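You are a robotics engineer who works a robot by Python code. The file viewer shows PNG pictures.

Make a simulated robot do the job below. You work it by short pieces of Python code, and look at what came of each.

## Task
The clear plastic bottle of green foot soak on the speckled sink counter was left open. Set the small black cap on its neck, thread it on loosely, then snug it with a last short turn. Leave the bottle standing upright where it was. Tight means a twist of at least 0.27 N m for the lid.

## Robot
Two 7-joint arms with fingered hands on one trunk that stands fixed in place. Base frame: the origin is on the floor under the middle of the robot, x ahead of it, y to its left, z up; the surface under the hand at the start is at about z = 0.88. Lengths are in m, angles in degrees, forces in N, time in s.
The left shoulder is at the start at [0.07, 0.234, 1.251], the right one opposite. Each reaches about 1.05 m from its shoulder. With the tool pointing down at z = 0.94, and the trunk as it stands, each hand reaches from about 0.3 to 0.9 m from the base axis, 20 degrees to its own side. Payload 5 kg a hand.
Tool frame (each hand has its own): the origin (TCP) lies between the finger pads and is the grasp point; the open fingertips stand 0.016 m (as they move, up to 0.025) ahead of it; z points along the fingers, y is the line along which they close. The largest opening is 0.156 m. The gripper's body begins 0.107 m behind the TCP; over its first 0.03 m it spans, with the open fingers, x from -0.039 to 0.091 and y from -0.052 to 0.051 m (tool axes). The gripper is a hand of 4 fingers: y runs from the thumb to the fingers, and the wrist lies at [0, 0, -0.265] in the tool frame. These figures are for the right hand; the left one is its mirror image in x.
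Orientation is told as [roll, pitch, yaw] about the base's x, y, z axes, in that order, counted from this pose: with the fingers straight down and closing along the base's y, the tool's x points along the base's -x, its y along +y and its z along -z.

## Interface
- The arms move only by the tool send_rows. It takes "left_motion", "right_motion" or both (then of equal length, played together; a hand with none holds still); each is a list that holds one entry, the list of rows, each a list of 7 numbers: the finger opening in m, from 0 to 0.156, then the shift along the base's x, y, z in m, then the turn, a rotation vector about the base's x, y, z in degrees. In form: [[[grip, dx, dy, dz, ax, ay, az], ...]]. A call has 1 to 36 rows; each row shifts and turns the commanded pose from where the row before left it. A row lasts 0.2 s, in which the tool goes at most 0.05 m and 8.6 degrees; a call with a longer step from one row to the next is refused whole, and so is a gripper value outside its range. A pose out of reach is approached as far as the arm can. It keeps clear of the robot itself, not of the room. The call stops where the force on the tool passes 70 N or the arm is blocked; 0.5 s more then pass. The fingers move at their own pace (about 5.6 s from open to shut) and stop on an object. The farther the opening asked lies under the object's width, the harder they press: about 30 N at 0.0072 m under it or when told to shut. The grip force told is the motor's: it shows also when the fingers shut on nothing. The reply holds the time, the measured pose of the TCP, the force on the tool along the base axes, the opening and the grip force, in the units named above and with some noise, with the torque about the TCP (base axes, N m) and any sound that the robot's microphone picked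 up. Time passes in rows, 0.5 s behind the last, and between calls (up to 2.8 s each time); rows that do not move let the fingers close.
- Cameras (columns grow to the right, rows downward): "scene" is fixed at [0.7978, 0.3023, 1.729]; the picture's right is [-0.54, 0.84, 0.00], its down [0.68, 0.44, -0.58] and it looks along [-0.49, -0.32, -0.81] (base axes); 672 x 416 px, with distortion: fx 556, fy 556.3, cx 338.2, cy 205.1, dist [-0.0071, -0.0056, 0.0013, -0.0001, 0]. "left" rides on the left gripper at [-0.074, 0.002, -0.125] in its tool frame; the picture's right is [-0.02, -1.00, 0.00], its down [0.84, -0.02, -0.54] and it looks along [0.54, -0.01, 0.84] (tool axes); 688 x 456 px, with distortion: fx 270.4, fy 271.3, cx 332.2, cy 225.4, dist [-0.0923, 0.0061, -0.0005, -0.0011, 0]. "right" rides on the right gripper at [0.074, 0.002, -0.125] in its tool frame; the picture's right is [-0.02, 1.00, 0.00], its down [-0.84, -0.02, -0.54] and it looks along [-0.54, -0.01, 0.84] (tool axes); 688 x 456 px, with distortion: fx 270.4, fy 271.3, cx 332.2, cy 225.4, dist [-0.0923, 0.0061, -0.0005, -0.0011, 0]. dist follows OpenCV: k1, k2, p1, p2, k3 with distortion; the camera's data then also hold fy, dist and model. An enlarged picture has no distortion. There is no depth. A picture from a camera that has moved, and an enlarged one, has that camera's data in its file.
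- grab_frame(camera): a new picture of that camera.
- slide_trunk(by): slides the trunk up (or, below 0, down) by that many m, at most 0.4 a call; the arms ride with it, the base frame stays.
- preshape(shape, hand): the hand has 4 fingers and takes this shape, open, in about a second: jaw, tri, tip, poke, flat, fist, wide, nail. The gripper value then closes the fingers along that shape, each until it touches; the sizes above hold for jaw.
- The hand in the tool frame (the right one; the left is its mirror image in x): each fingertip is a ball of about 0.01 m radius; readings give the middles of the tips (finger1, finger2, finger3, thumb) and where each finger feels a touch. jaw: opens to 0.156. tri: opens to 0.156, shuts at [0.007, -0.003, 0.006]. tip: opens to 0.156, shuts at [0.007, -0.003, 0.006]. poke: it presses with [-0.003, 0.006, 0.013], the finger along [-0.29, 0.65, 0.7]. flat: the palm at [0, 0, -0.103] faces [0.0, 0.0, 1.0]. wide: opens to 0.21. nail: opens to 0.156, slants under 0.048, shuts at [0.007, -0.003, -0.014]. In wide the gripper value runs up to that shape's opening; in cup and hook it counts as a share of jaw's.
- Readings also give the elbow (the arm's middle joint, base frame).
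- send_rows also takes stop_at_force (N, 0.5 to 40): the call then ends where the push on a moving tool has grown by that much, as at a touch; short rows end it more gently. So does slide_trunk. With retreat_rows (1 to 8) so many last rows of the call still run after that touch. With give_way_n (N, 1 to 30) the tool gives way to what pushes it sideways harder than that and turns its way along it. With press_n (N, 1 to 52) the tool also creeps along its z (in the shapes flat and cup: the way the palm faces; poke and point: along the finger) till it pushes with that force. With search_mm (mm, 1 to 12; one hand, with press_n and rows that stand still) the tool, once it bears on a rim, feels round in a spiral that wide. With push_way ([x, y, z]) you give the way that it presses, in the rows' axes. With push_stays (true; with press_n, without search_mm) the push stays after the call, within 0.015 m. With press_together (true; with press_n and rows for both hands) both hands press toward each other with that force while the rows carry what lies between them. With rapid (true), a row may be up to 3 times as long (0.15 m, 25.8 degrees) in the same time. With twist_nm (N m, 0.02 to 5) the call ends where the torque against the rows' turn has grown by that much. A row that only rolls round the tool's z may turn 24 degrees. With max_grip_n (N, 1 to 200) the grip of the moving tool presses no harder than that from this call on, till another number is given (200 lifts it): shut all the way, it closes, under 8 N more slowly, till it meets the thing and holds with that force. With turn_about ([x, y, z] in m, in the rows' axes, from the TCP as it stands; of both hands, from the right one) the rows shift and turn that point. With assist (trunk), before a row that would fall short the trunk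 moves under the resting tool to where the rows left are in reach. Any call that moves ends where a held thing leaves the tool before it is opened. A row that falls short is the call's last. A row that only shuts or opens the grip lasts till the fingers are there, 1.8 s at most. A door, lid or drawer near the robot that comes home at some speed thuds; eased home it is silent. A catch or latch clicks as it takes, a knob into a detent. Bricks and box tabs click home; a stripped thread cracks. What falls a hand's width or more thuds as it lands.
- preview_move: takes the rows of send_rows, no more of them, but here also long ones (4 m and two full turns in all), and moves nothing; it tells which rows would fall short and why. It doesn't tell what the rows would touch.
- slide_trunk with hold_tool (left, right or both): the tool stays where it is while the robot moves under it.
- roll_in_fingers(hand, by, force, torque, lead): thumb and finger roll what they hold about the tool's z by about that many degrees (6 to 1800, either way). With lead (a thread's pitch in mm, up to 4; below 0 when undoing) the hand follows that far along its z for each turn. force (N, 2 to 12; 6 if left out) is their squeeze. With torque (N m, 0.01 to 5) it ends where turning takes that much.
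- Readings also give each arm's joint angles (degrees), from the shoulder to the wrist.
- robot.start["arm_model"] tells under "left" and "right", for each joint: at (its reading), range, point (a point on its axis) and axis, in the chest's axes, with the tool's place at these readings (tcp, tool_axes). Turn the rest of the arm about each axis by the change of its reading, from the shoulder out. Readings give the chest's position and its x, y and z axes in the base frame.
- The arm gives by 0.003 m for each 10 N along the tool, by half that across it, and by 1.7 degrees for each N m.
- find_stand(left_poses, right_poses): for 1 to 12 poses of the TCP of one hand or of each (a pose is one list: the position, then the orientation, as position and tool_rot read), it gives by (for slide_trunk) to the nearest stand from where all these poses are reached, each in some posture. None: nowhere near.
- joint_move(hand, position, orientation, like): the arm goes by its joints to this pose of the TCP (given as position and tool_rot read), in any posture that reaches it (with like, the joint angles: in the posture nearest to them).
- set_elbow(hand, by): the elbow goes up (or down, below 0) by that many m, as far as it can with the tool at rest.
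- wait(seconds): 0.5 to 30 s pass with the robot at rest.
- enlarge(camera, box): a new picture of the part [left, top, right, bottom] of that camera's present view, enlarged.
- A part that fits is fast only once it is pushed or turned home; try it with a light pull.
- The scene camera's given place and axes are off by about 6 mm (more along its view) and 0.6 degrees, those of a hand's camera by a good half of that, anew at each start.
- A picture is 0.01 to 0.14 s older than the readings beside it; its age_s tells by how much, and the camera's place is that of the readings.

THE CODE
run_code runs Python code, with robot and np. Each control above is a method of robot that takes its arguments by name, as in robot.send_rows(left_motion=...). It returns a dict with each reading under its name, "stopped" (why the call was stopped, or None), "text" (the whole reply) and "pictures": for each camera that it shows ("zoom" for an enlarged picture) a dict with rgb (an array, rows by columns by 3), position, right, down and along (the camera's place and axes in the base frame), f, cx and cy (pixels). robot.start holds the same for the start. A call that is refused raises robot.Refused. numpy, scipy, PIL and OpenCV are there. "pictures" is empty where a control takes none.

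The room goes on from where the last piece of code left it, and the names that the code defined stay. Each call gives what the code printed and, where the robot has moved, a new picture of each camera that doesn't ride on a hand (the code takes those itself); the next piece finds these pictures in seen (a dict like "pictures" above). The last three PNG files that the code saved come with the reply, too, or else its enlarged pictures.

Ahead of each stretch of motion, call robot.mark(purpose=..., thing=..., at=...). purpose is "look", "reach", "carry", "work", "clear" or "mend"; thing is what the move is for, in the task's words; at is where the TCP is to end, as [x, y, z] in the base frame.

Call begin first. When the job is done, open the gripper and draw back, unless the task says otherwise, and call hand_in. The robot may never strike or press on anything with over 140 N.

Request:
begin()

```text
The code runs in /workdir/runs/start0.
time: 0.0
left_position: [0.5677, 0.3365, 1.2129]
left_tool_rot: [0.0, -0.1, -0.1]
left_contact_force: [0.0, 0.0, 0.1]
left_torque: [0.03, -0.02, 0.0]
left_opening: 0.1559
left_finger_force: 0.1
left_shape: jaw
left_fingertips: [[-0.0227, 0.0883, 0.0064], [0.0216, 0.0878, 0.006], [0.0227, -0.0879, 0.0051], [-0.0211, -0.0886, 0.0061]]
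left_joint angles: [101.7, 64.9, -75.4, 89.7, -84.7, 115.2, -63.3]
left_elbow: [0.245, 0.5364, 1.295]
right_position: [0.5178, -0.1319, 1.185]
right_tool_rot: [0.1, 0.0, 0.0]
right_contact_force: [-0.2, 0.2, 0.8]
right_torque: [-0.03, 0.04, -0.01]
right_opening: 0.1559
right_finger_force: 0.0
right_shape: jaw
right_fingertips: [[0.022, 0.0872, 0.0066], [-0.0222, 0.0861, 0.0059], [-0.0215, -0.0869, 0.0055], [0.0225, -0.0869, 0.0058]]
right_joint angles: [88.8, 47.9, -60.1, 120.4, 104.9, -115.2, -14.4]
right_elbow: [0.326, -0.4741, 1.2623]
trunk travel left (down, up): [-0.637, 0.303]
chest position: [0.0005, -0.0001, 1.2523]
chest axes: [[1.0, 0.0, -0.0002], [0.0, 1.0, -0.0001], [0.0002, 0.0001, 1.0]]
at 0 s; pictures: scene
```

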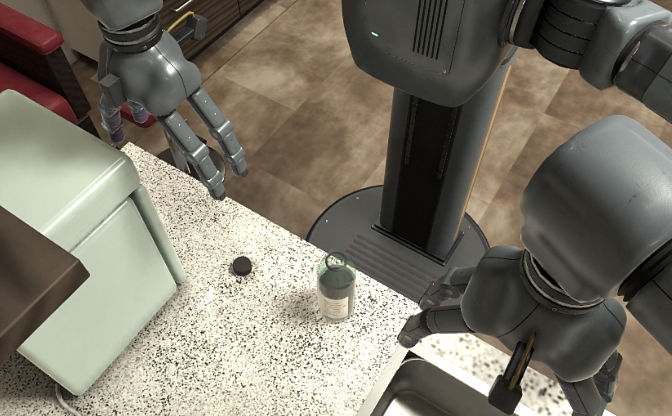

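```python
from PIL import Image
import cv2, json
def save(p,name,scale=1):
    im=Image.fromarray(np.asarray(p['rgb']).astype(np.uint8))
    if scale!=1: im=im.resize((int(im.width*scale),int(im.height*scale)),Image.LANCZOS)
    im.save(name)
def info(p):
    return {k:(np.round(v,4).tolist() if not isinstance(v,str) else v) for k,v in p.items() if k!='rgb'}
print(robot.start.keys())
s0=robot.start['pictures']['scene']; print(info(s0))
z0=robot.enlarge(camera='scene',box=[210,230,378,334])['pictures']['zoom']; print(info(z0), z0['rgb'].shape); save(z0,'z0.png')
l0=robot.grab_frame(camera='left')['pictures']['left']; print(info(l0)); save(l0,'l0.png')
r0=robot.grab_frame(camera='right')['pictures']['right']; print(info(r0)); save(r0,'r0.png')
print(robot.start['arm_model'])
```

```text
dict_keys(['stopped', 'text', 'time', 'left_position', 'left_tool_rot', 'left_contact_force', 'left_torque', 'left_opening', 'left_finger_force', 'left_shape', 'left_fingertips', 'left_joint angles', 'left_elbow', 'right_position', 'right_tool_rot', 'right_contact_force', 'right_torque', 'right_opening', 'right_finger_force', 'right_shape', 'right_fingertips', 'right_joint angles', 'right_elbow', 'trunk travel left (down, up)', 'chest position', 'chest axes', 'pictures', 'arm_model'])
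{'position': [0.7978, 0.3023, 1.729], 'right': [-0.5448, 0.8385, 0.0], 'down': [0.6816, 0.4429, -0.5825], 'along': [-0.4884, -0.3174, -0.8128], 'f': 556.0, 'cx': 338.2, 'cy': 205.1, 'fy': 556.3, 'dist': [-0.0071, -0.0056, 0.0013, -0.0001, 0.0], 'model': 'radial', 'age_s': 0.062}
{'position': [0.7978, 0.3023, 1.729], 'right': [-0.5448, 0.8385, 0.0], 'down': [0.6816, 0.4429, -0.5825], 'along': [-0.4884, -0.3174, -0.8128], 'f': 2223.6, 'cx': 512.7, 'cy': -99.3, 'age_s': 0.062} (416, 672, 3)
{'position': [0.6414, 0.3377, 1.3394], 'right': [0.0252, -0.9997, 0.0009], 'down': [-0.839, -0.0207, 0.5437], 'along': [-0.5435, -0.0144, -0.8393], 'f': 270.4, 'cx': 332.2, 'cy': 225.4, 'fy': 271.3, 'dist': [-0.0923, 0.0061, -0.0005, -0.0011, 0.0], 'model': 'radial', 'age_s': 0.041}
{'position': [0.444, -0.1292, 1.31], 'right': [0.0227, 0.9997, 0.0], 'down': [0.838, -0.019, 0.5453], 'along': [0.5452, -0.0124, -0.8383], 'f': 270.4, 'cx': 332.2, 'cy': 225.4, 'fy': 271.3, 'dist': [-0.0923, 0.0061, -0.0005, -0.0011, 0.0], 'model': 'radial', 'age_s': 0.029}
{'left': {'at': [101.69, 64.89, -75.37, 89.71, -84.67, 115.16, -63.33], 'range': [[-66.0, 170.0], [-23.0, 147.0], [-147.0, 147.0], [2.0, 144.0], [-164.0, 164.0], [-115.0, 115.0], [-172.0, 172.0]], 'point': [[0.0698, 0.1569, 0.0001], [0.0698, 0.2335, 0.0001], [0.1136, 0.329, 0.0092], [0.2423, 0.5382, 0.0443], [0.3652, 0.5131, 0.1046], [0.5672, 0.3357, 0.2268], [0.5672, 0.3357, 0.1718]], 'axis': [[0.0, -1.0, -0.0001], [-0.2027, -0.0001, 0.9792], [-0.4156, -0.9055, -0.0861], [0.4202, -0.1071, -0.9011], [-0.8088, 0.4061, -0.4254], [0.4488, 0.8936, -0.0001], [-0.0002, 0.0002, 1.0]], 'slides': [False, False, False, False, False, False, False], 'tcp': [0.5672, 0.3357, -0.0378], 'tool_axes': [[-1.0, 0.0, -0.0002], [0.0, 1.0, -0.0002], [0.0002, -0.0002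, -1.0]]}, 'right': {'at': [88.84, 47.87, -60.14, 120.39, 104.94, -115.17, -14.38], 'range': [[-66.0, 170.0], [-23.0, 147.0], [-147.0, 147.0], [2.0, 144.0], [-164.0, 164.0], [-115.0, 115.0], [-172.0, 172.0]], 'point': [[0.0698, -0.1571, 0.0001], [0.0698, -0.2337, 0.0001], [0.1405, -0.3119, -0.0013], [0.3269, -0.4752, 0.0113], [0.387, -0.3679, 0.0764], [0.5171, -0.1327, 0.1986], [0.5172, -0.1327, 0.1436]], 'axis': [[0.0, -1.0, -0.0001], [-0.02, 0.0001, -0.9998], [0.6707, -0.7416, -0.0135], [-0.3518, -0.3341, 0.8744], [0.224, 0.877, 0.4252], [0.9689, -0.2476, 0.0003], [0.0003, -0.0001, -1.0]], 'slides': [False, False, False, False, False, False, False], 'tcp': [0.5172, -0.1328, -0.066], 'tool_axes': [[-1.0, -0.0007, -0.0003], [-0.0007, 1.0, -0.0001], [0.0003, -0.0001, -1.0]]}}
at 0 s; pictures: z0.png, l0.png, r0.png
```

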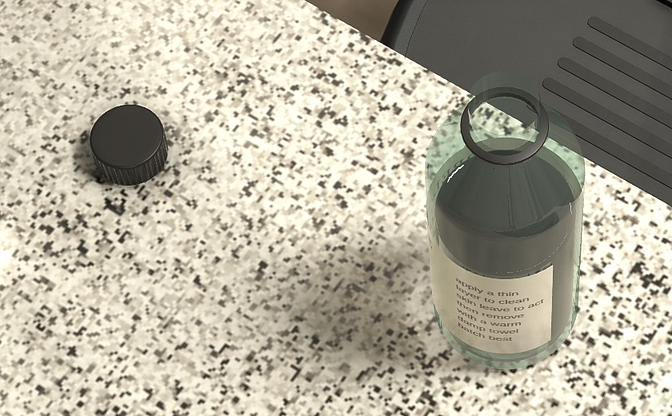

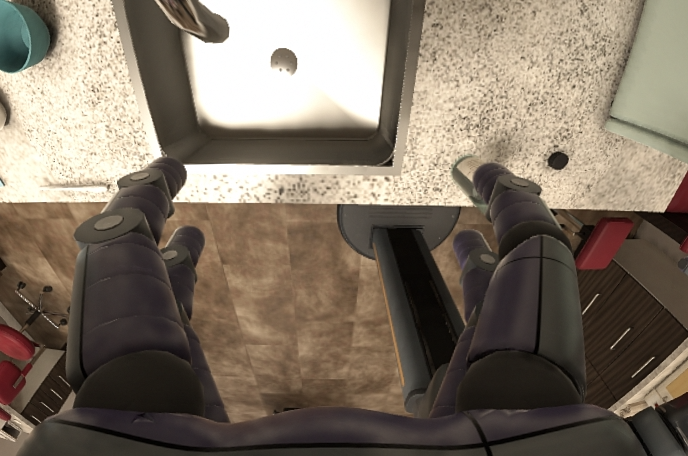

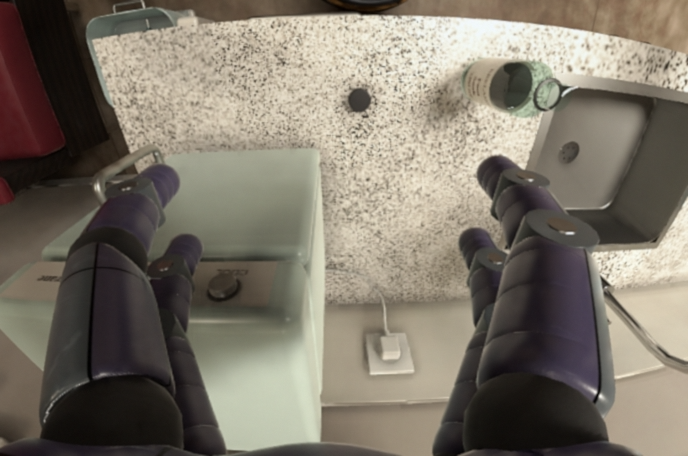

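```python
def ray(p,u,v):
    f=p['f']; fy=p.get('fy',f)
    if 'dist' in p:
        K=np.array([[f,0,p['cx']],[0,fy,p['cy']],[0,0,1.]])
        x,y=cv2.undistortPointsIter(np.array([[[u,v]]],float),K,np.array(p['dist'],float),None,None,(cv2.TERM_CRITERIA_COUNT|cv2.TERM_CRITERIA_EPS,100,1e-9))[0,0]
    else: x,y=(u-p['cx'])/f,(v-p['cy'])/fy
    d=np.array(p['along'])+x*np.array(p['right'])+y*np.array(p['down'])
    return np.array(p['position'],float),d/np.linalg.norm(d)
def proj(p,X):
    X=np.atleast_2d(X)-np.array(p['position'])
    c=np.stack([X@np.array(p['right']),X@np.array(p['down']),X@np.array(p['along'])],1)
    f=p['f']; fy=p.get('fy',f)
    K=np.array([[f,0,p['cx']],[0,fy,p['cy']],[0,0,1.]])
    return cv2.projectPoints(c,np.zeros(3),np.zeros(3),K,np.array(p.get('dist',[0]*5),float))[0][:,0]
def onz(p,u,v,z):
    o,d=ray(p,u,v); return o+d*(z-o[2])/d[2]
def tri(*rs):
    A=np.zeros((3,3));b=np.zeros(3)
    for o,d in rs:
        M=np.eye(3)-np.outer(d,d);A+=M;b+=M@o
    X=np.linalg.solve(A,b)
    return X,[round(float(np.linalg.norm(np.cross(X-o,d))),4) for o,d in rs]
def zoom(cam,box,name=None):
    z=robot.enlarge(camera=cam,box=box)['pictures']['zoom']
    if name: save(z,name)
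    return z
zr_cap=zoom('right',[320,72,404,128],'a.png')
zr_bot=zoom('right',[450,45,582,133],'b.png')
zl=zoom('left',[440,125,580,218],'c.png')
print(zr_cap['rgb'].shape, zr_bot['rgb'].shape, zl['rgb'].shape)
print(tri(ray(z0,127,135),ray(r0,359.5,99),ray(l0,559,160)))
print(tri(ray(z0,505,125),ray(r0,548,94)))
```

```text
(452, 688, 3) (452, 688, 3) (452, 688, 3)
(array([ 0.49796091, -0.09103053,  0.8914249 ]), [0.009, 0.0027, 0.0073])
(array([0.47005056, 0.08315106, 1.03938846]), [0.0029, 0.0029])
at 0 s; pictures: a.png, b.png, c.png
```

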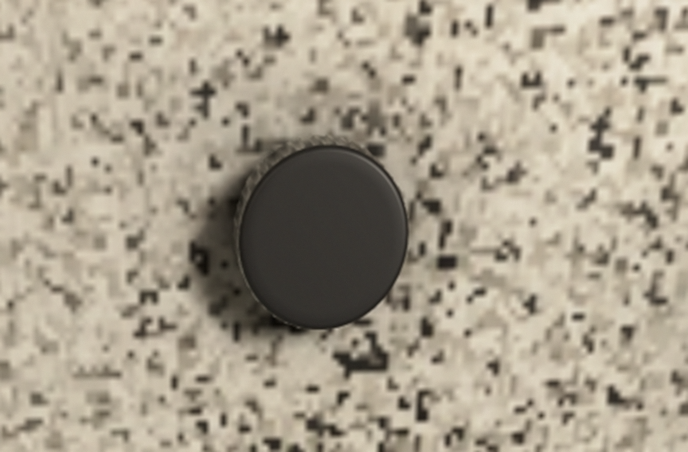

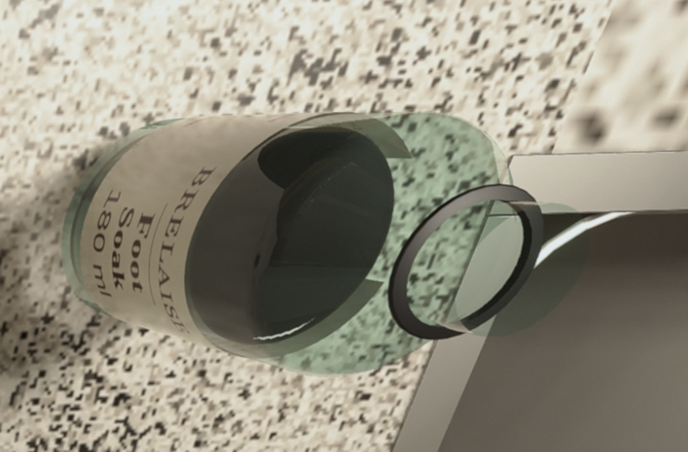

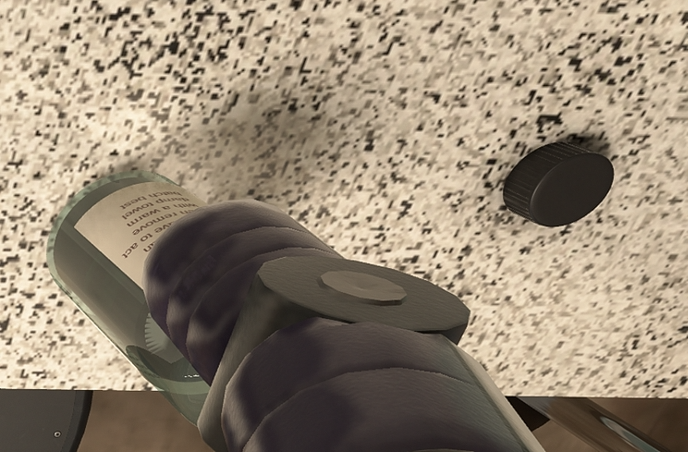

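```python
zs_neck=zoom('scene',[280,232,392,301],'a.png')
zs_cap=zoom('scene',[186,232,298,301],'b.png')
zr_neck=zoom('right',[505,65,590,121],'c.png')
```

```text
at 0 s; pictures: a.png, b.png, c.png
```

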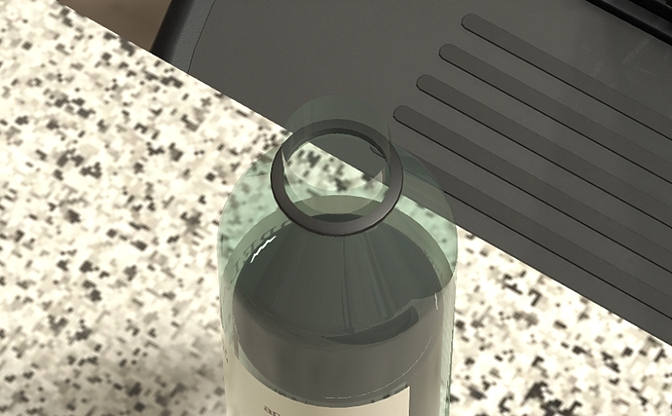

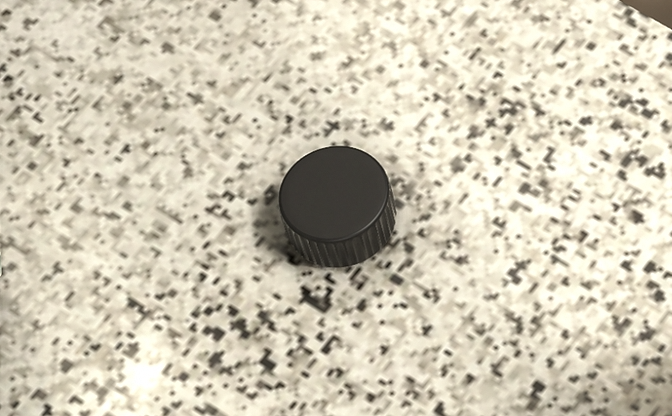

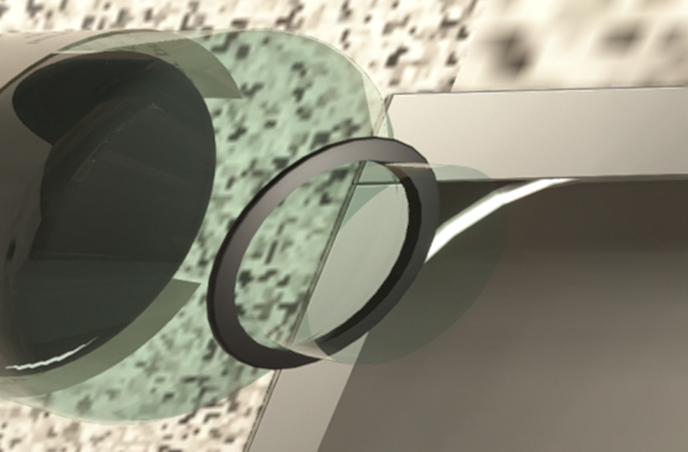

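```python
from scipy.spatial.transform import Rotation as Rot
from scipy.optimize import least_squares
def ortho(p,x0,x1,y0,y1,z,res=0.0005):
    xs=np.arange(x0,x1,res); ys=np.arange(y0,y1,res)
    X,Y=np.meshgrid(xs,ys,indexing='ij')
    P=np.stack([X.ravel(),Y.ravel(),np.full(X.size,z)],1)
    uv=fproj(p,P).reshape(X.shape+(2,)).astype(np.float32)
    im=cv2.remap(np.asarray(p['rgb']).astype(np.uint8),uv[...,0],uv[...,1],cv2.INTER_LINEAR)
    return im
def fproj(p,X):
    X=np.atleast_2d(X)-np.array(p['position'])
    zc=X@np.array(p['along']); x=X@np.array(p['right'])/zc; y=X@np.array(p['down'])/zc
    if 'dist' in p:
        k1,k2,p1,p2,k3=p['dist']; r2=x*x+y*y; g=1+k1*r2+k2*r2*r2
        x,y=x*g+2*p1*x*y+p2*(r2+2*x*x), y*g+p1*(r2+2*y*y)+2*p2*x*y
    return np.stack([p['cx']+p['f']*x,p['cy']+p.get('fy',p['f'])*y],1)
ZS=zoom('scene',[130,215,450,413])
ZR=zoom('right',[300,15,570,195])
ZL=zoom('left',[400,40,660,212])
O=[ortho(p,0.40,0.72,-0.2,0.2,0.88) for p in (ZS,ZR,ZL)]
Image.fromarray(np.hstack(O)).save('a.png')
```

```text
at 0 s; pictures: none, as the robot has not moved
```

View /workdir/runs/start0/a.png

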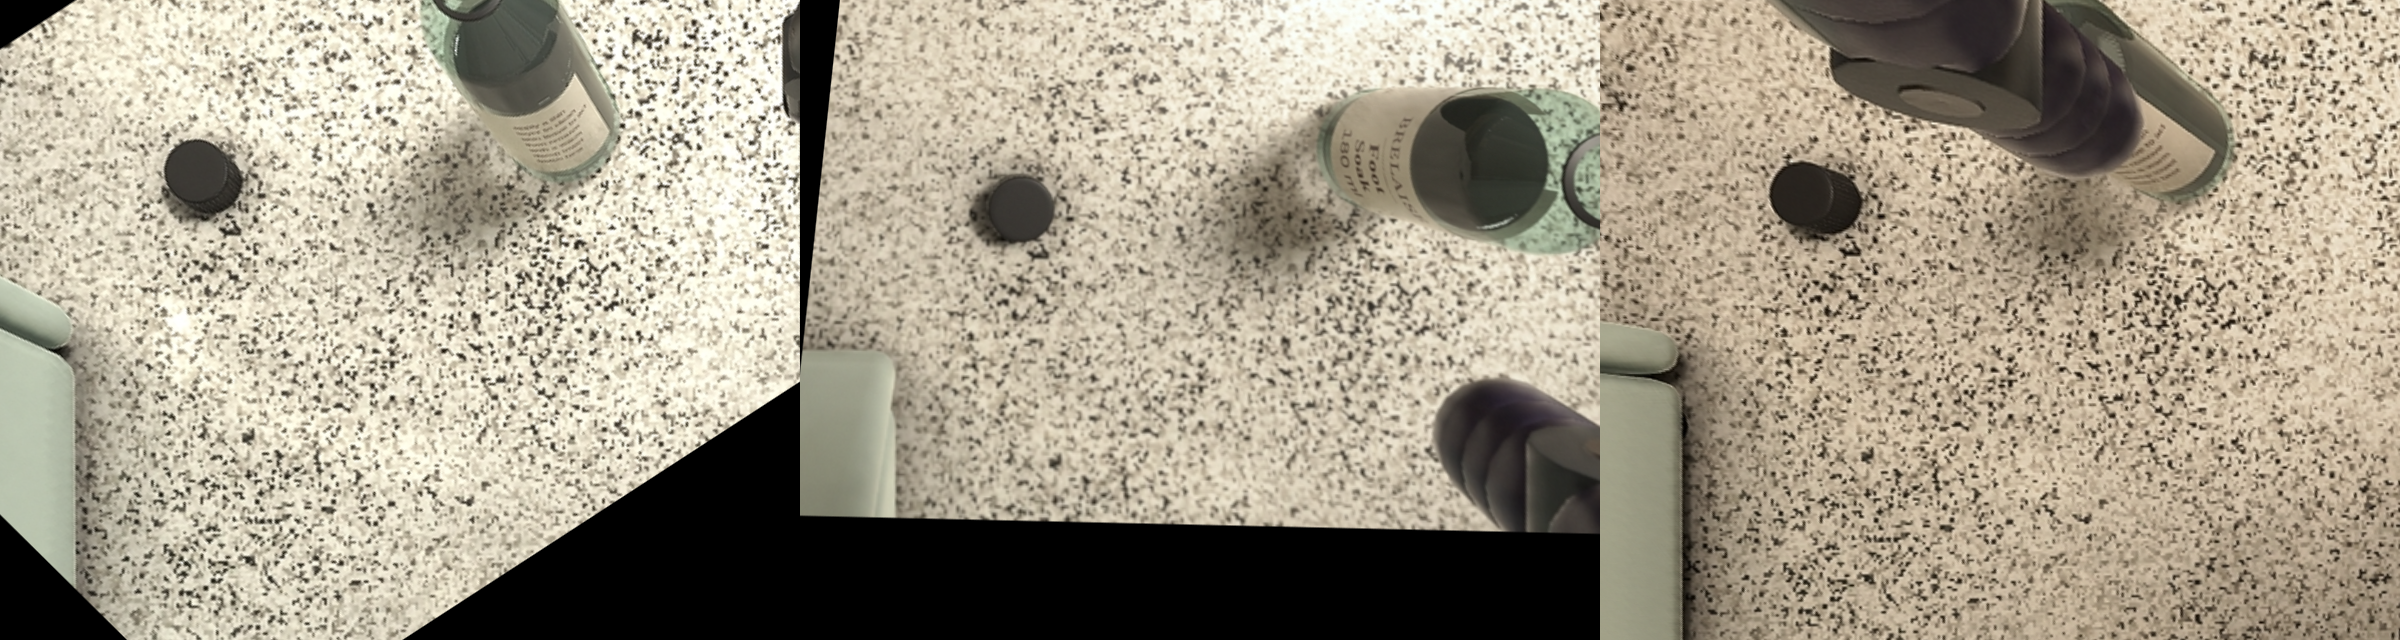

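```python
for p in (r0,zr_cap,zr_bot,zr_neck,ZR): print(p['position'],p['along'])
def hp(im):
    g=cv2.cvtColor(im,cv2.COLOR_RGB2GRAY).astype(np.float32)
    return cv2.GaussianBlur(g,(0,0),1.2)-cv2.GaussianBlur(g,(0,0),8)
BOX=(0.36,0.76,-0.2,0.2); RES=0.0005
def match(pa,pb,z=0.88,half=28,srch=50,step=40,thr=0.6):
    A=hp(ortho(pa,*BOX,z)); B=hp(ortho(pb,*BOX,z)); out={}
    for i in range(half+srch,A.shape[0]-half-srch,step):
        for j in range(half+srch,A.shape[1]-half-srch,step):
            T=A[i-half:i+half+1,j-half:j+half+1]
            if T.std()<8 or min(T[:half,:half].std(),T[half:,:half].std(),T[:half,half:].std(),T[half:,half:].std())<8: continue
            r=cv2.matchTemplate(B[i-half-srch:i+half+srch+1,j-half-srch:j+half+srch+1],T,cv2.TM_CCOEFF_NORMED)
            a,b=np.unravel_index(r.argmax(),r.shape)
            if r[a,b]<thr or a in(0,2*srch) or b in (0,2*srch): continue
            da=0.5*(r[a-1,b]-r[a+1,b])/(r[a-1,b]-2*r[a,b]+r[a+1,b]); db=0.5*(r[a,b-1]-r[a,b+1])/(r[a,b-1]-2*r[a,b]+r[a,b+1])
            Pa=[BOX[0]+i*RES,BOX[2]+j*RES,z]; Pb=[Pa[0]+(a+da-srch)*RES,Pa[1]+(b+db-srch)*RES,z]
            out[(i,j)]=(fproj(pa,Pa)[0],fproj(pb,Pb)[0],r[a,b])
    return out
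mR=match(ZS,ZR,thr=0.75); mL=match(ZS,ZL,thr=0.75); print(len(mR),len(mL))
def corr(p,c):
    q=dict(p); M=np.stack([p['right'],p['down'],p['along']],1)
    U,_,Vt=np.linalg.svd(M); M=U@Vt
    q['position']=np.array(p['position'])+M@c[3:6]
    M2=M@Rot.from_rotvec(c[:3]).as_matrix()
    q['right'],q['down'],q['along']=M2.T
    return q
def onz_v(p,uv,z):
    d=np.array(p['along'])+np.outer((uv[:,0]-p['cx'])/p['f'],p['right'])+np.outer((uv[:,1]-p['cy'])/p['f'],p['down'])
    o=np.array(p['position']); return o+d*((z-o[2])/d[:,2])[:,None]
views=[('right',ZR,mR),('left',ZL,mL)]
def solve(views,hprior=(0.88,0.004)):
    n=len(views)
    def res(x):
        C={'scene':x[0:6],'right':x[6:12],'left':x[12:18]}; h=x[18]; r=[]
        for k,(cam,p,m) in enumerate(views):
            e=x[19+6*k:25+6*k]
            ua=np.array([v[0] for v in m.values()]); ub=np.array([v[1] for v in m.values()])
            d=(onz_v(corr(ZS,C['scene']),ua,h)-onz_v(corr(p,C[cam]+e),ub,h))[:,:2].ravel()/0.0002
            r.append(np.sign(d)*np.sqrt(2*(np.sqrt(1+d*d)-1)))
            r.append(e/np.array([0.0012]*3+[0.0004]*3))
        r.append(C['scene']/np.array([0.007]*3+[0.004,0.004,0.008]))
        for c in('right','left'): r.append(C[c]/np.array([0.004]*3+[0.0022,0.0022,0.004]))
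        r.append([(h-hprior[0])/hprior[1]])
        return np.concatenate(r)
    s=least_squares(res,np.r_[np.zeros(18),0.88,np.zeros(6*n)],x_scale=0.001)
    x=s.x; print('cost',s.cost,len(s.fun),'h',x[18],'sd',np.sqrt(np.linalg.inv(s.jac.T@s.jac)[18,18]))
    C={'scene':x[0:6],'right':x[6:12],'left':x[12:18]}
    for c in C: print(c,np.degrees(C[c][:3]).round(2),(C[c][3:]*1000).round(1))
    return C,x[18],[x[19+6*k:25+6*k] for k in range(n)]
C,H,E=solve(views)
print(tri(ray(corr(zs_cap,C['scene']),334,193),ray(corr(zr_cap,C['right']),324,237),ray(corr(zl,C['left']),571,189)))
print(tri(ray(corr(zs_neck,C['scene']),337,177),ray(corr(zr_neck,C['right']),324,253)))
```

```text
[ 0.444  -0.1292  1.31  ] [ 0.5452 -0.0124 -0.8383]
[ 0.444  -0.1292  1.31  ] [ 0.5452 -0.0124 -0.8383]
[ 0.444  -0.1292  1.31  ] [ 0.5452 -0.0124 -0.8383]
[ 0.444  -0.1292  1.31  ] [ 0.5452 -0.0124 -0.8383]
[ 0.444  -0.1292  1.31  ] [ 0.5452 -0.0124 -0.8383]
156 185
cost 556.8257858027724 713 h 0.8871550791987021 sd 0.002507310902540556
scene [-0.43 -0.12  0.04] [1.1 1.3 2.7]
right [ 0.05  0.25 -0.06] [ 3.8 -1.5  3.9]
left [-0.15  0.09  0.22] [ 4.2 -0.3 -0.9]
(array([ 0.50140964, -0.08630617,  0.90192141]), [0.0003, 0.0001, 0.0003])
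(array([0.47297202, 0.08693151, 1.03582281]), [0.0, 0.0])
at 0 s; pictures: none, as the robot has not moved
```

```python
def circ(c,r,n=90):
    t=np.linspace(0,2*np.pi,n); return np.array(c)+r*np.stack([np.cos(t),np.sin(t),0*t],1)
def over(p,curves,scale=1,crop=None):
    im=np.asarray(p['rgb']).astype(np.uint8); im=cv2.resize(im,None,fx=scale,fy=scale,interpolation=cv2.INTER_CUBIC)
    cols=[(255,0,0),(0,120,255),(255,200,0),(255,0,255),(0,255,0),(0,255,255)]
    for k,c in enumerate(curves):
        for u in (fproj(p,c)+0.5)*scale-0.5:
            if np.all(np.abs(u)<1e4): cv2.circle(im,(int(round(u[0])),int(round(u[1]))),1,cols[k%6],-1)
    if crop: im=im[crop[1]*scale:crop[3]*scale,crop[0]*scale:crop[2]*scale]
    return im
cap=np.array([0.5014,-0.0863]); bot=np.array([0.4730,0.0869])
cc=[circ([*cap,0.9019],0.0162),circ([*cap,H],0.0162)]
bc=[circ([*bot,1.0358],0.0158),circ([*bot,1.052],0.0125),circ([*bot,1.005],0.029),circ([*bot,H+0.003],0.029)]
Image.fromarray(np.hstack([over(corr(zs_cap,C['scene']),cc,2,(220,100,460,340)),over(corr(zr_cap,C['right']),cc,2,(200,110,440,350)),over(corr(zl,C['left']),cc,2,(440,60,680,300))])).save('a1.png')
Image.fromarray(np.vstack([over(corr(zs_neck,C['scene']),bc,2,(0,0,672,416)),over(corr(zr_neck,C['right']),bc,2,(0,0,672,452))])).save('b1.png')
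Image.fromarray(np.vstack([over(corr(z0,C['scene']),bc,2,(0,0,672,416)),over(corr(zr_bot,C['right']),bc,2,(0,0,672,452))])).save('c1.png')
```

```text
at 0 s; pictures: a1.png, b1.png, c1.png
```

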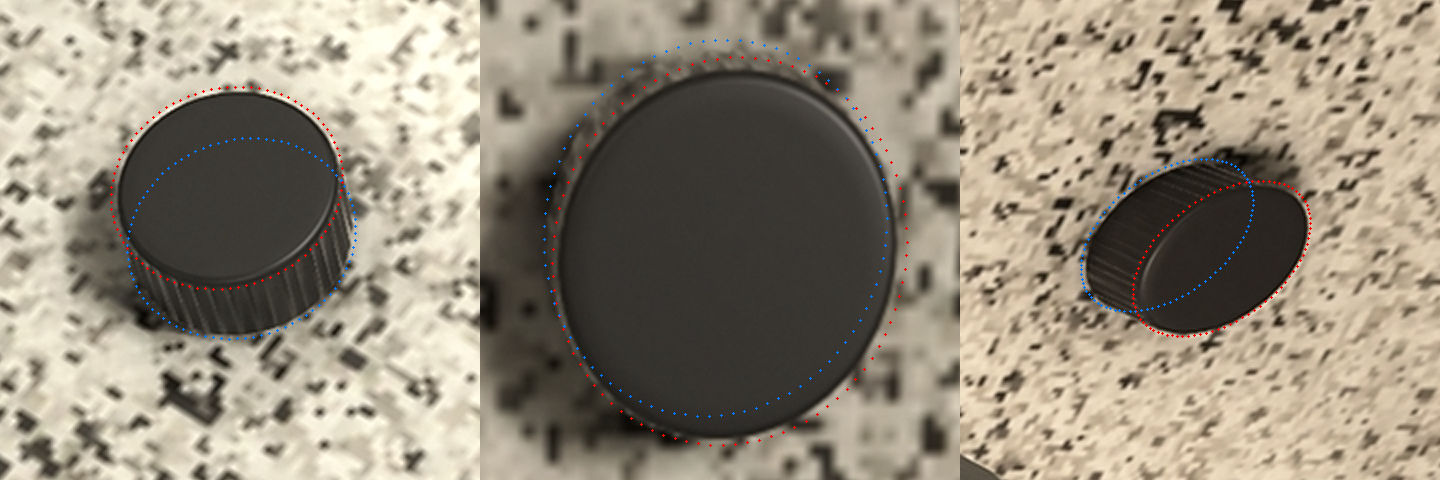

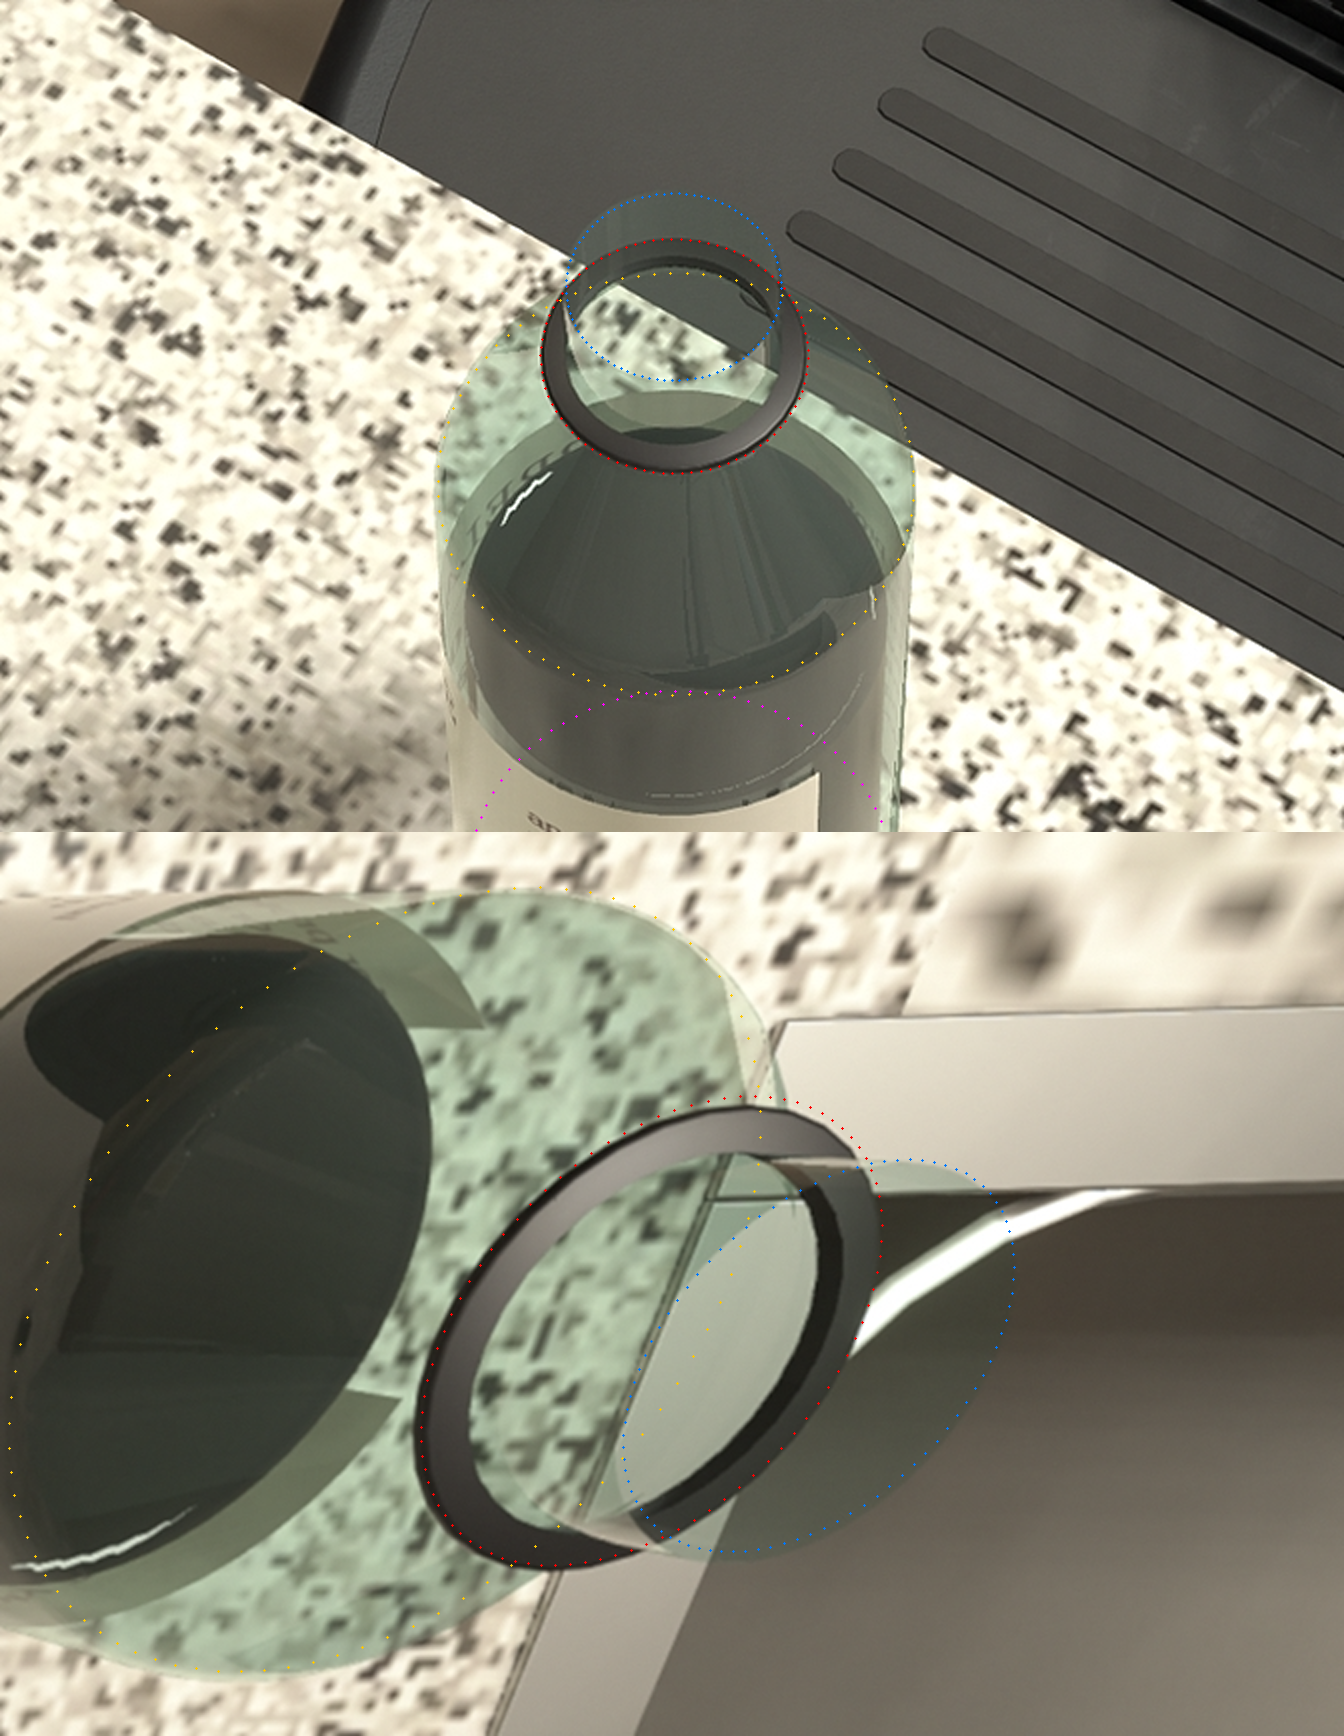

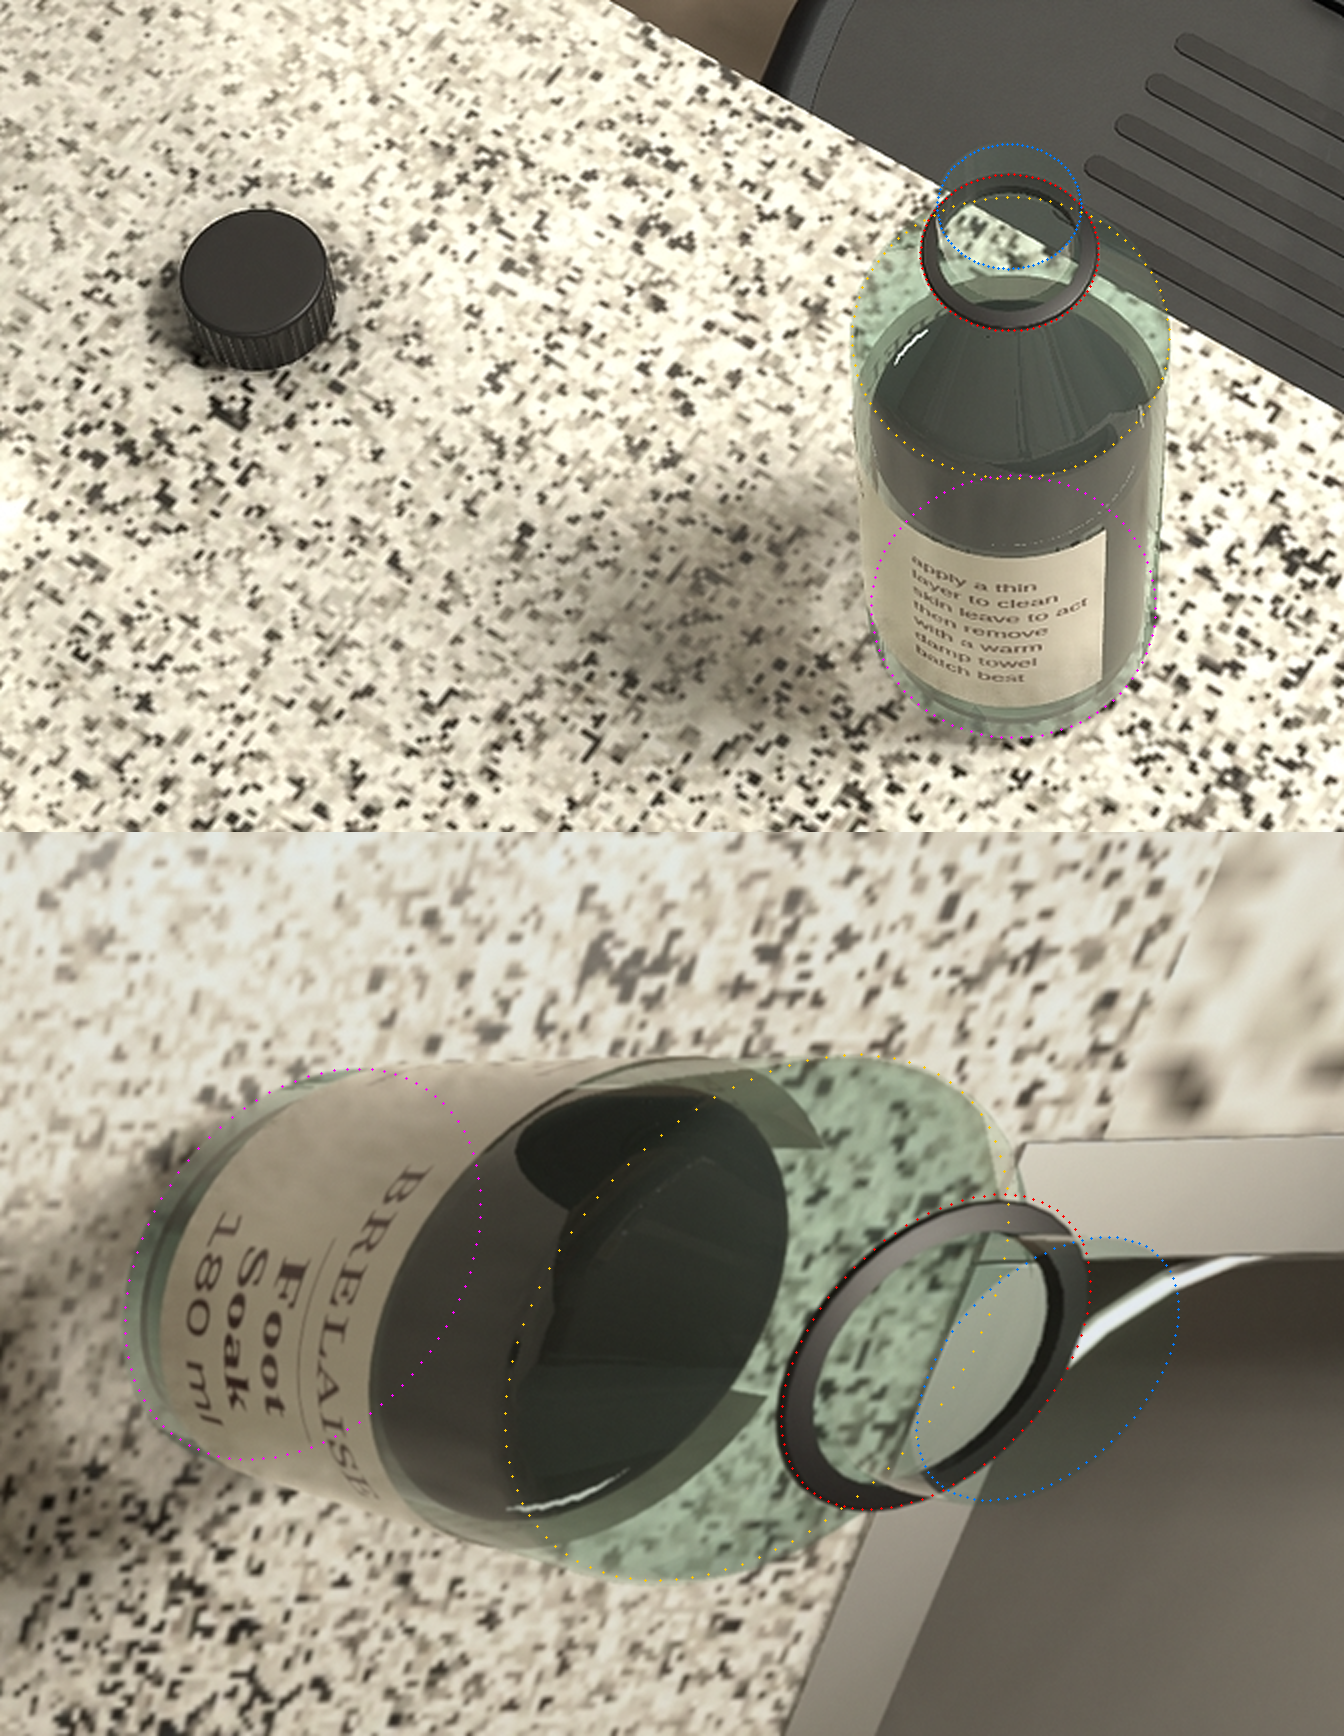

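```python
S0=corr(s0,C['scene']); R0c=corr(r0,C['right']); L0c=corr(l0,C['left'])
print('appliance low',tri(ray(S0,184,283),ray(R0c,319,151),ray(L0c,606,127)))
print('appliance top',tri(ray(S0,137,180),ray(R0c,305,305)))
RB=np.diag([-1.,1,-1])
def Rof(rpy): return Rot.from_euler('xyz',rpy,degrees=True).as_matrix()@RB
def rpy(R): return Rot.from_matrix(R@RB).as_euler('xyz',degrees=True)
def side(az,pitch):
    a,p=np.radians([az,pitch]); z=np.array([np.cos(a)*np.cos(p),np.sin(a)*np.cos(p),-np.sin(p)])
    y=np.array([-np.sin(a),np.cos(a),0]); return np.stack([np.cross(y,z),y,z],1)
cmd={h:[np.array(robot.start[h+'_position']),Rof(robot.start[h+'_tool_rot'])] for h in('left','right')}
def ease(n,ramp=3):
    w=np.minimum(1,np.minimum(np.arange(1,n+1),np.arange(n,0,-1))/ramp); return np.r_[0,np.cumsum(w)/w.sum()]
def bez(P,t):
    P=[np.array(p,float) for p in P]
    while len(P)>1: P=[a*(1-t)+b*t for a,b in zip(P[:-1],P[1:])]
    return P[0]
def path(h,pts,R1,g,n,ramp=3,start=None,rv=None):
    p0,R0=start or cmd[h]
    if rv is None: rv=Rot.from_matrix(R1@R0.T).as_rotvec(degrees=True)
    s=ease(n,ramp); P=[p0]+list(pts); G=np.broadcast_to(g,(n,))
    return [[float(G[i]),*map(float,bez(P,s[i+1])-bez(P,s[i])),*map(float,np.array(rv)*(s[i+1]-s[i]))] for i in range(n)]
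for az in(-60,-75,-90):
    RL=side(az,4); G=np.array([*bot,0.968])-RL[:,2]*0.004; pre=G-RL[:,2]*0.075
    rows=path('left',[[0.50,0.30,1.10],pre-RL[:,2]*0.06,pre],RL,0.11,18)
    rows+=path('left',[G],RL,0.09,5,start=(pre,RL))
    print(az,rpy(RL),robot.preview_move(left_motion=[rows]))
rows=path('right',[[0.50,-0.086,1.08],[0.50,-0.086,0.905]],Rof([0,0,0]),0.06,18)
print(robot.preview_move(right_motion=[rows]))
```

```text
appliance low (array([ 0.57504514, -0.14722813,  0.90078549]), [0.006, 0.0022, 0.0049])
appliance top (array([ 0.58136443, -0.14130594,  1.18490131]), [0.0052, 0.0052])
-60 [  0. -86. -60.] {'stopped': None, 'text': 'left hand would fall short: row 15, 16, 17, 18, 20, 21, 23 (row 15: joint 3, 7 at its end (1 is at the shoulder); short by 0.014 m and 7.0 degrees; another posture of the arm reaches the last pose; with assist the robot looks for a place from which the rows are in reach)\nleft fingertips at the last pose, as now bent (base frame): [[0.551, 0.127, 0.99], [0.549, 0.13, 0.946], [0.397, 0.042, 0.947], [0.399, 0.039, 0.991]]', 'left hand would fall short': 'row 15, 16, 17, 18, 20, 21, 23 (row 15: joint 3, 7 at its end (1 is at the shoulder); short by 0.014 m and 7.0 degrees; another posture of the arm reaches the last pose; with assist the robot looks for a place from which the rows are in reach)', 'left fingertips at the last pose, as now bent (base frame)': [[0.551, 0.127, 0.99], [0.549, 0.13, 0.946], [0.397, 0.042, 0.947], [0.399, 0.039, 0.991]], 'pictures': {}}
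-75 [-1.90833281e-14 -8.60000000e+01 -7.50000000e+01] {'stopped': None, 'text': 'left hand would fall short: row 14, 15, 16, 17, 18, 20, 21, 23 (row 14: joint 3, 7 at its end (1 is at the shoulder); short by 0.005 m and 2.0 degrees; another posture of the arm reaches the last pose; with assist the robot looks for a place from which the rows are in reach)\nleft fingertips at the last pose, as now bent (base frame): [[0.559, 0.106, 0.99], [0.558, 0.109, 0.946], [0.388, 0.063, 0.947], [0.389, 0.06, 0.991]]', 'left hand would fall short': 'row 14, 15, 16, 17, 18, 20, 21, 23 (row 14: joint 3, 7 at its end (1 is at the shoulder); short by 0.005 m and 2.0 degrees; another posture of the arm reaches the last pose; with assist the robot looks for a place from which the rows are in reach)', 'left fingertips at the last pose, as now bent (base frame)': [[0.559, 0.106, 0.99], [0.558, 0.109, 0.946], [0.388, 0.063, 0.947], [0.389, 0.06, 0.991]], 'pictures': {}}
-90 [-4.45277655e-14 -8.60000000e+01 -9.00000000e+01] {'stopped': None, 'text': 'left hand would fall short: row 14, 15, 16, 17, 18, 22 (row 14: joint 3, 7 at its end (1 is at the shoulder); short by 0.014 m and 7.0 degrees; another posture of the arm reaches the last pose; with assist the robot looks for a place from which the rows are in reach)\nleft fingertips at the last pose, as now bent (base frame): [[0.561, 0.083, 0.99], [0.561, 0.086, 0.946], [0.385, 0.086, 0.947], [0.385, 0.083, 0.991]]', 'left hand would fall short': 'row 14, 15, 16, 17, 18, 22 (row 14: joint 3, 7 at its end (1 is at the shoulder); short by 0.014 m and 7.0 degrees; another posture of the arm reaches the last pose; with assist the robot looks for a place from which the rows are in reach)', 'left fingertips at the last pose, as now bent (base frame)':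 [[0.561, 0.083, 0.99], [0.561, 0.086, 0.946], [0.385, 0.086, 0.947], [0.385, 0.083, 0.991]], 'pictures': {}}
{'stopped': None, 'text': 'every row is in reach\nright fingertips at the last pose, as now bent (base frame): [[0.478, 0.0, 0.899], [0.522, 0.0, 0.899], [0.522, -0.174, 0.9], [0.478, -0.174, 0.9]]', 'every row is in reach': '', 'right fingertips at the last pose, as now bent (base frame)': [[0.478, 0.0, 0.899], [0.522, 0.0, 0.899], [0.522, -0.174, 0.9], [0.478, -0.174, 0.9]], 'pictures': {}}
at 0 s; pictures: scene
```

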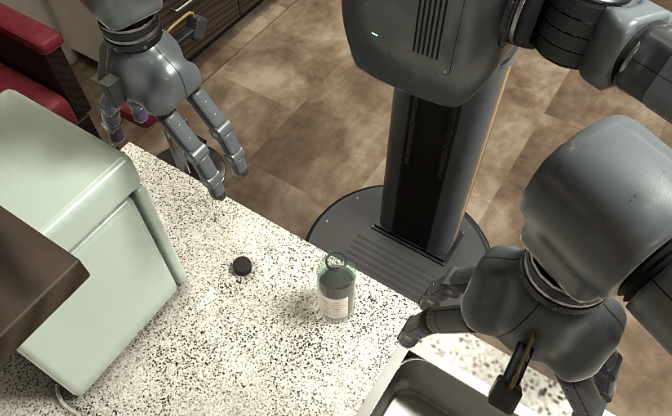

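```python
AM=robot.start['arm_model']; CH=np.array(robot.start['chest position'])
def fk(h,q,pts=False,ch=None):
    m=AM[h]; R=np.eye(3); t=np.zeros(3); P=[]; ch=CH if ch is None else ch
    for i in range(7):
        a=np.array(m['axis'][i]); p=np.array(m['point'][i]); P.append(R@p+t+ch)
        Ri=Rot.from_rotvec(a/np.linalg.norm(a)*np.radians(q[i]-m['at'][i])).as_matrix()
        t=t+R@(p-Ri@p); R=R@Ri
    X=R@np.array(m['tcp'])+t+ch; Rt=R@np.array(m['tool_axes']).T
    return (X,Rt,np.array(P)) if pts else (X,Rt)
def ik(h,X,R,q0,w=0.0002):
    rg=np.array(AM[h]['range'],float); q0=np.clip(q0,rg[:,0]+.01,rg[:,1]-.01)
    def f(q):
        x,r=fk(h,q); return np.r_[(x-X)*10,Rot.from_matrix(r@R.T).as_rotvec()*3,(q-q0)*w]
    s=least_squares(f,q0,bounds=(rg[:,0],rg[:,1])); return s.x,np.linalg.norm(s.fun[:6])
qL=np.array(robot.start['left_joint angles']); qR=np.array(robot.start['right_joint angles'])
for az in(-30,-45,-60,-75,-90):
  for pitch in (4,):
    RL=side(az,pitch); G=np.array([*bot,0.968])-RL[:,2]*0.004
    for q0 in ([20,30,-30,100,-85,-30,-60],[20,30,-30,100,0,-30,-60],[20,30,-30,100,-160,30,-60],[20,30,-30,100,0,-30,0]):
        q,e=ik('left',G,RL,np.array(q0,float)); print(az,pitch,q.round(),round(e,3),fk('left',q,True)[2][3].round(3))
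for yaw in (0,60,120,150):
    for X in ([0.5,-0.086,0.905],[0.473,0.087,1.055]):
        q,e=ik('right',np.array(X),Rof([0,0,yaw]),qR-np.r_[np.zeros(6),yaw]); print(yaw,X,q.round(),round(e,3),fk('right',q,True)[2][3].round(3))
```

```text
-30 4 [  -8.   79.  -50.  134.  -86.  -39. -139.] 0.0 [0.078 0.573 1.157]
-30 4 [  -3.   80.  -55.  134.  -85.  -40. -139.] 0.0 [0.084 0.574 1.161]
-30 4 [ -48.   43.    4.  141. -164.    1.  -76.] 0.0 [-0.097  0.474  1.056]
-30 4 [-51.  25. -17. 144.  -0.  -3.  92.] 0.001 [-0.159  0.373  1.023]
-45 4 [   0.   87.  -47.  130. -112.  -28. -102.] 0.0 [0.093 0.583 1.21 ]
-45 4 [   4.   87.  -50.  130. -112.  -28. -103.] 0.0 [0.094 0.583 1.211]
-45 4 [ -45.   67.    8.  136. -160.  -10.  -61.] 0.0 [-1.000e-03  5.590e-01  1.136e+00]
-45 4 [-47.  60.  10. 144. 151.  -5. -16.] 0.001 [-0.034  0.541  1.113]
-60 4 [  10.   88.  -45.  127. -152.  -27.  -57.] 0.0 [0.099 0.584 1.221]
-60 4 [-33.   7.  11. 141.  88. -65.  23.] 0.0 [-0.091  0.28   0.942]
-60 4 [   6.   88.  -41.  127. -153.  -27.  -56.] 0.0 [0.099 0.584 1.22 ]
-60 4 [-33.   7.  11. 141.  89. -65.  23.] 0.0 [-0.092  0.284  0.943]
-75 4 [ 100.   81. -132.  120. -164.  -40.  -41.] 0.001 [0.152 0.577 1.245]
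-75 4 [-23.  18.  12. 131. 102. -74.  22.] 0.0 [-0.027  0.347  0.933]
-75 4 [ 100.   81. -132.  120. -164.  -40.  -41.] 0.001 [0.152 0.577 1.245]
-75 4 [-22.  14.  13. 131.  99. -78.  23.] 0.0 [-0.026  0.323  0.925]
-90 4 [ 107.   68. -139.  109. -164.  -55.  -38.] 0.0 [0.223 0.551 1.274]
-90 4 [-11.  29.   6. 120. 114. -82.  19.] 0.0 [0.044 0.405 0.945]
-90 4 [ 107.   68. -139.  109. -164.  -55.  -38.] 0.0 [0.223 0.551 1.274]
-90 4 [-10.  21.   9. 121. 109. -88.  21.] 0.0 [0.043 0.364 0.926]
0 [0.5, -0.086, 0.905] [ 68.  49. -81. 127.  74. -92. -13.] 0.0 [ 0.31  -0.476  1.162]
0 [0.473, 0.087, 1.055] [  83.   21.  -76.  117.   90. -103.    5.] 0.0 [ 0.408 -0.331  1.222]
60 [0.5, -0.086, 0.905] [ 68.  49. -81. 127.  74. -92. -73.] 0.0 [ 0.31  -0.476  1.162]
60 [0.473, 0.087, 1.055] [  83.   21.  -76.  117.   90. -103.  -55.] 0.0 [ 0.408 -0.331  1.222]
120 [0.5, -0.086, 0.905] [  68.   49.  -81.  127.   74.  -92. -133.] 0.0 [ 0.31  -0.476  1.162]
120 [0.473, 0.087, 1.055] [  83.   21.  -76.  117.   90. -103. -115.] 0.0 [ 0.408 -0.331  1.222]
150 [0.5, -0.086, 0.905] [  68.   49.  -81.  127.   74.  -92. -163.] 0.0 [ 0.31  -0.476  1.162]
150 [0.473, 0.087, 1.055] [  83.   21.  -76.  117.   90. -103. -145.] 0.0 [ 0.408 -0.331  1.222]
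at 0 s; pictures: none, as the robot has not moved
```

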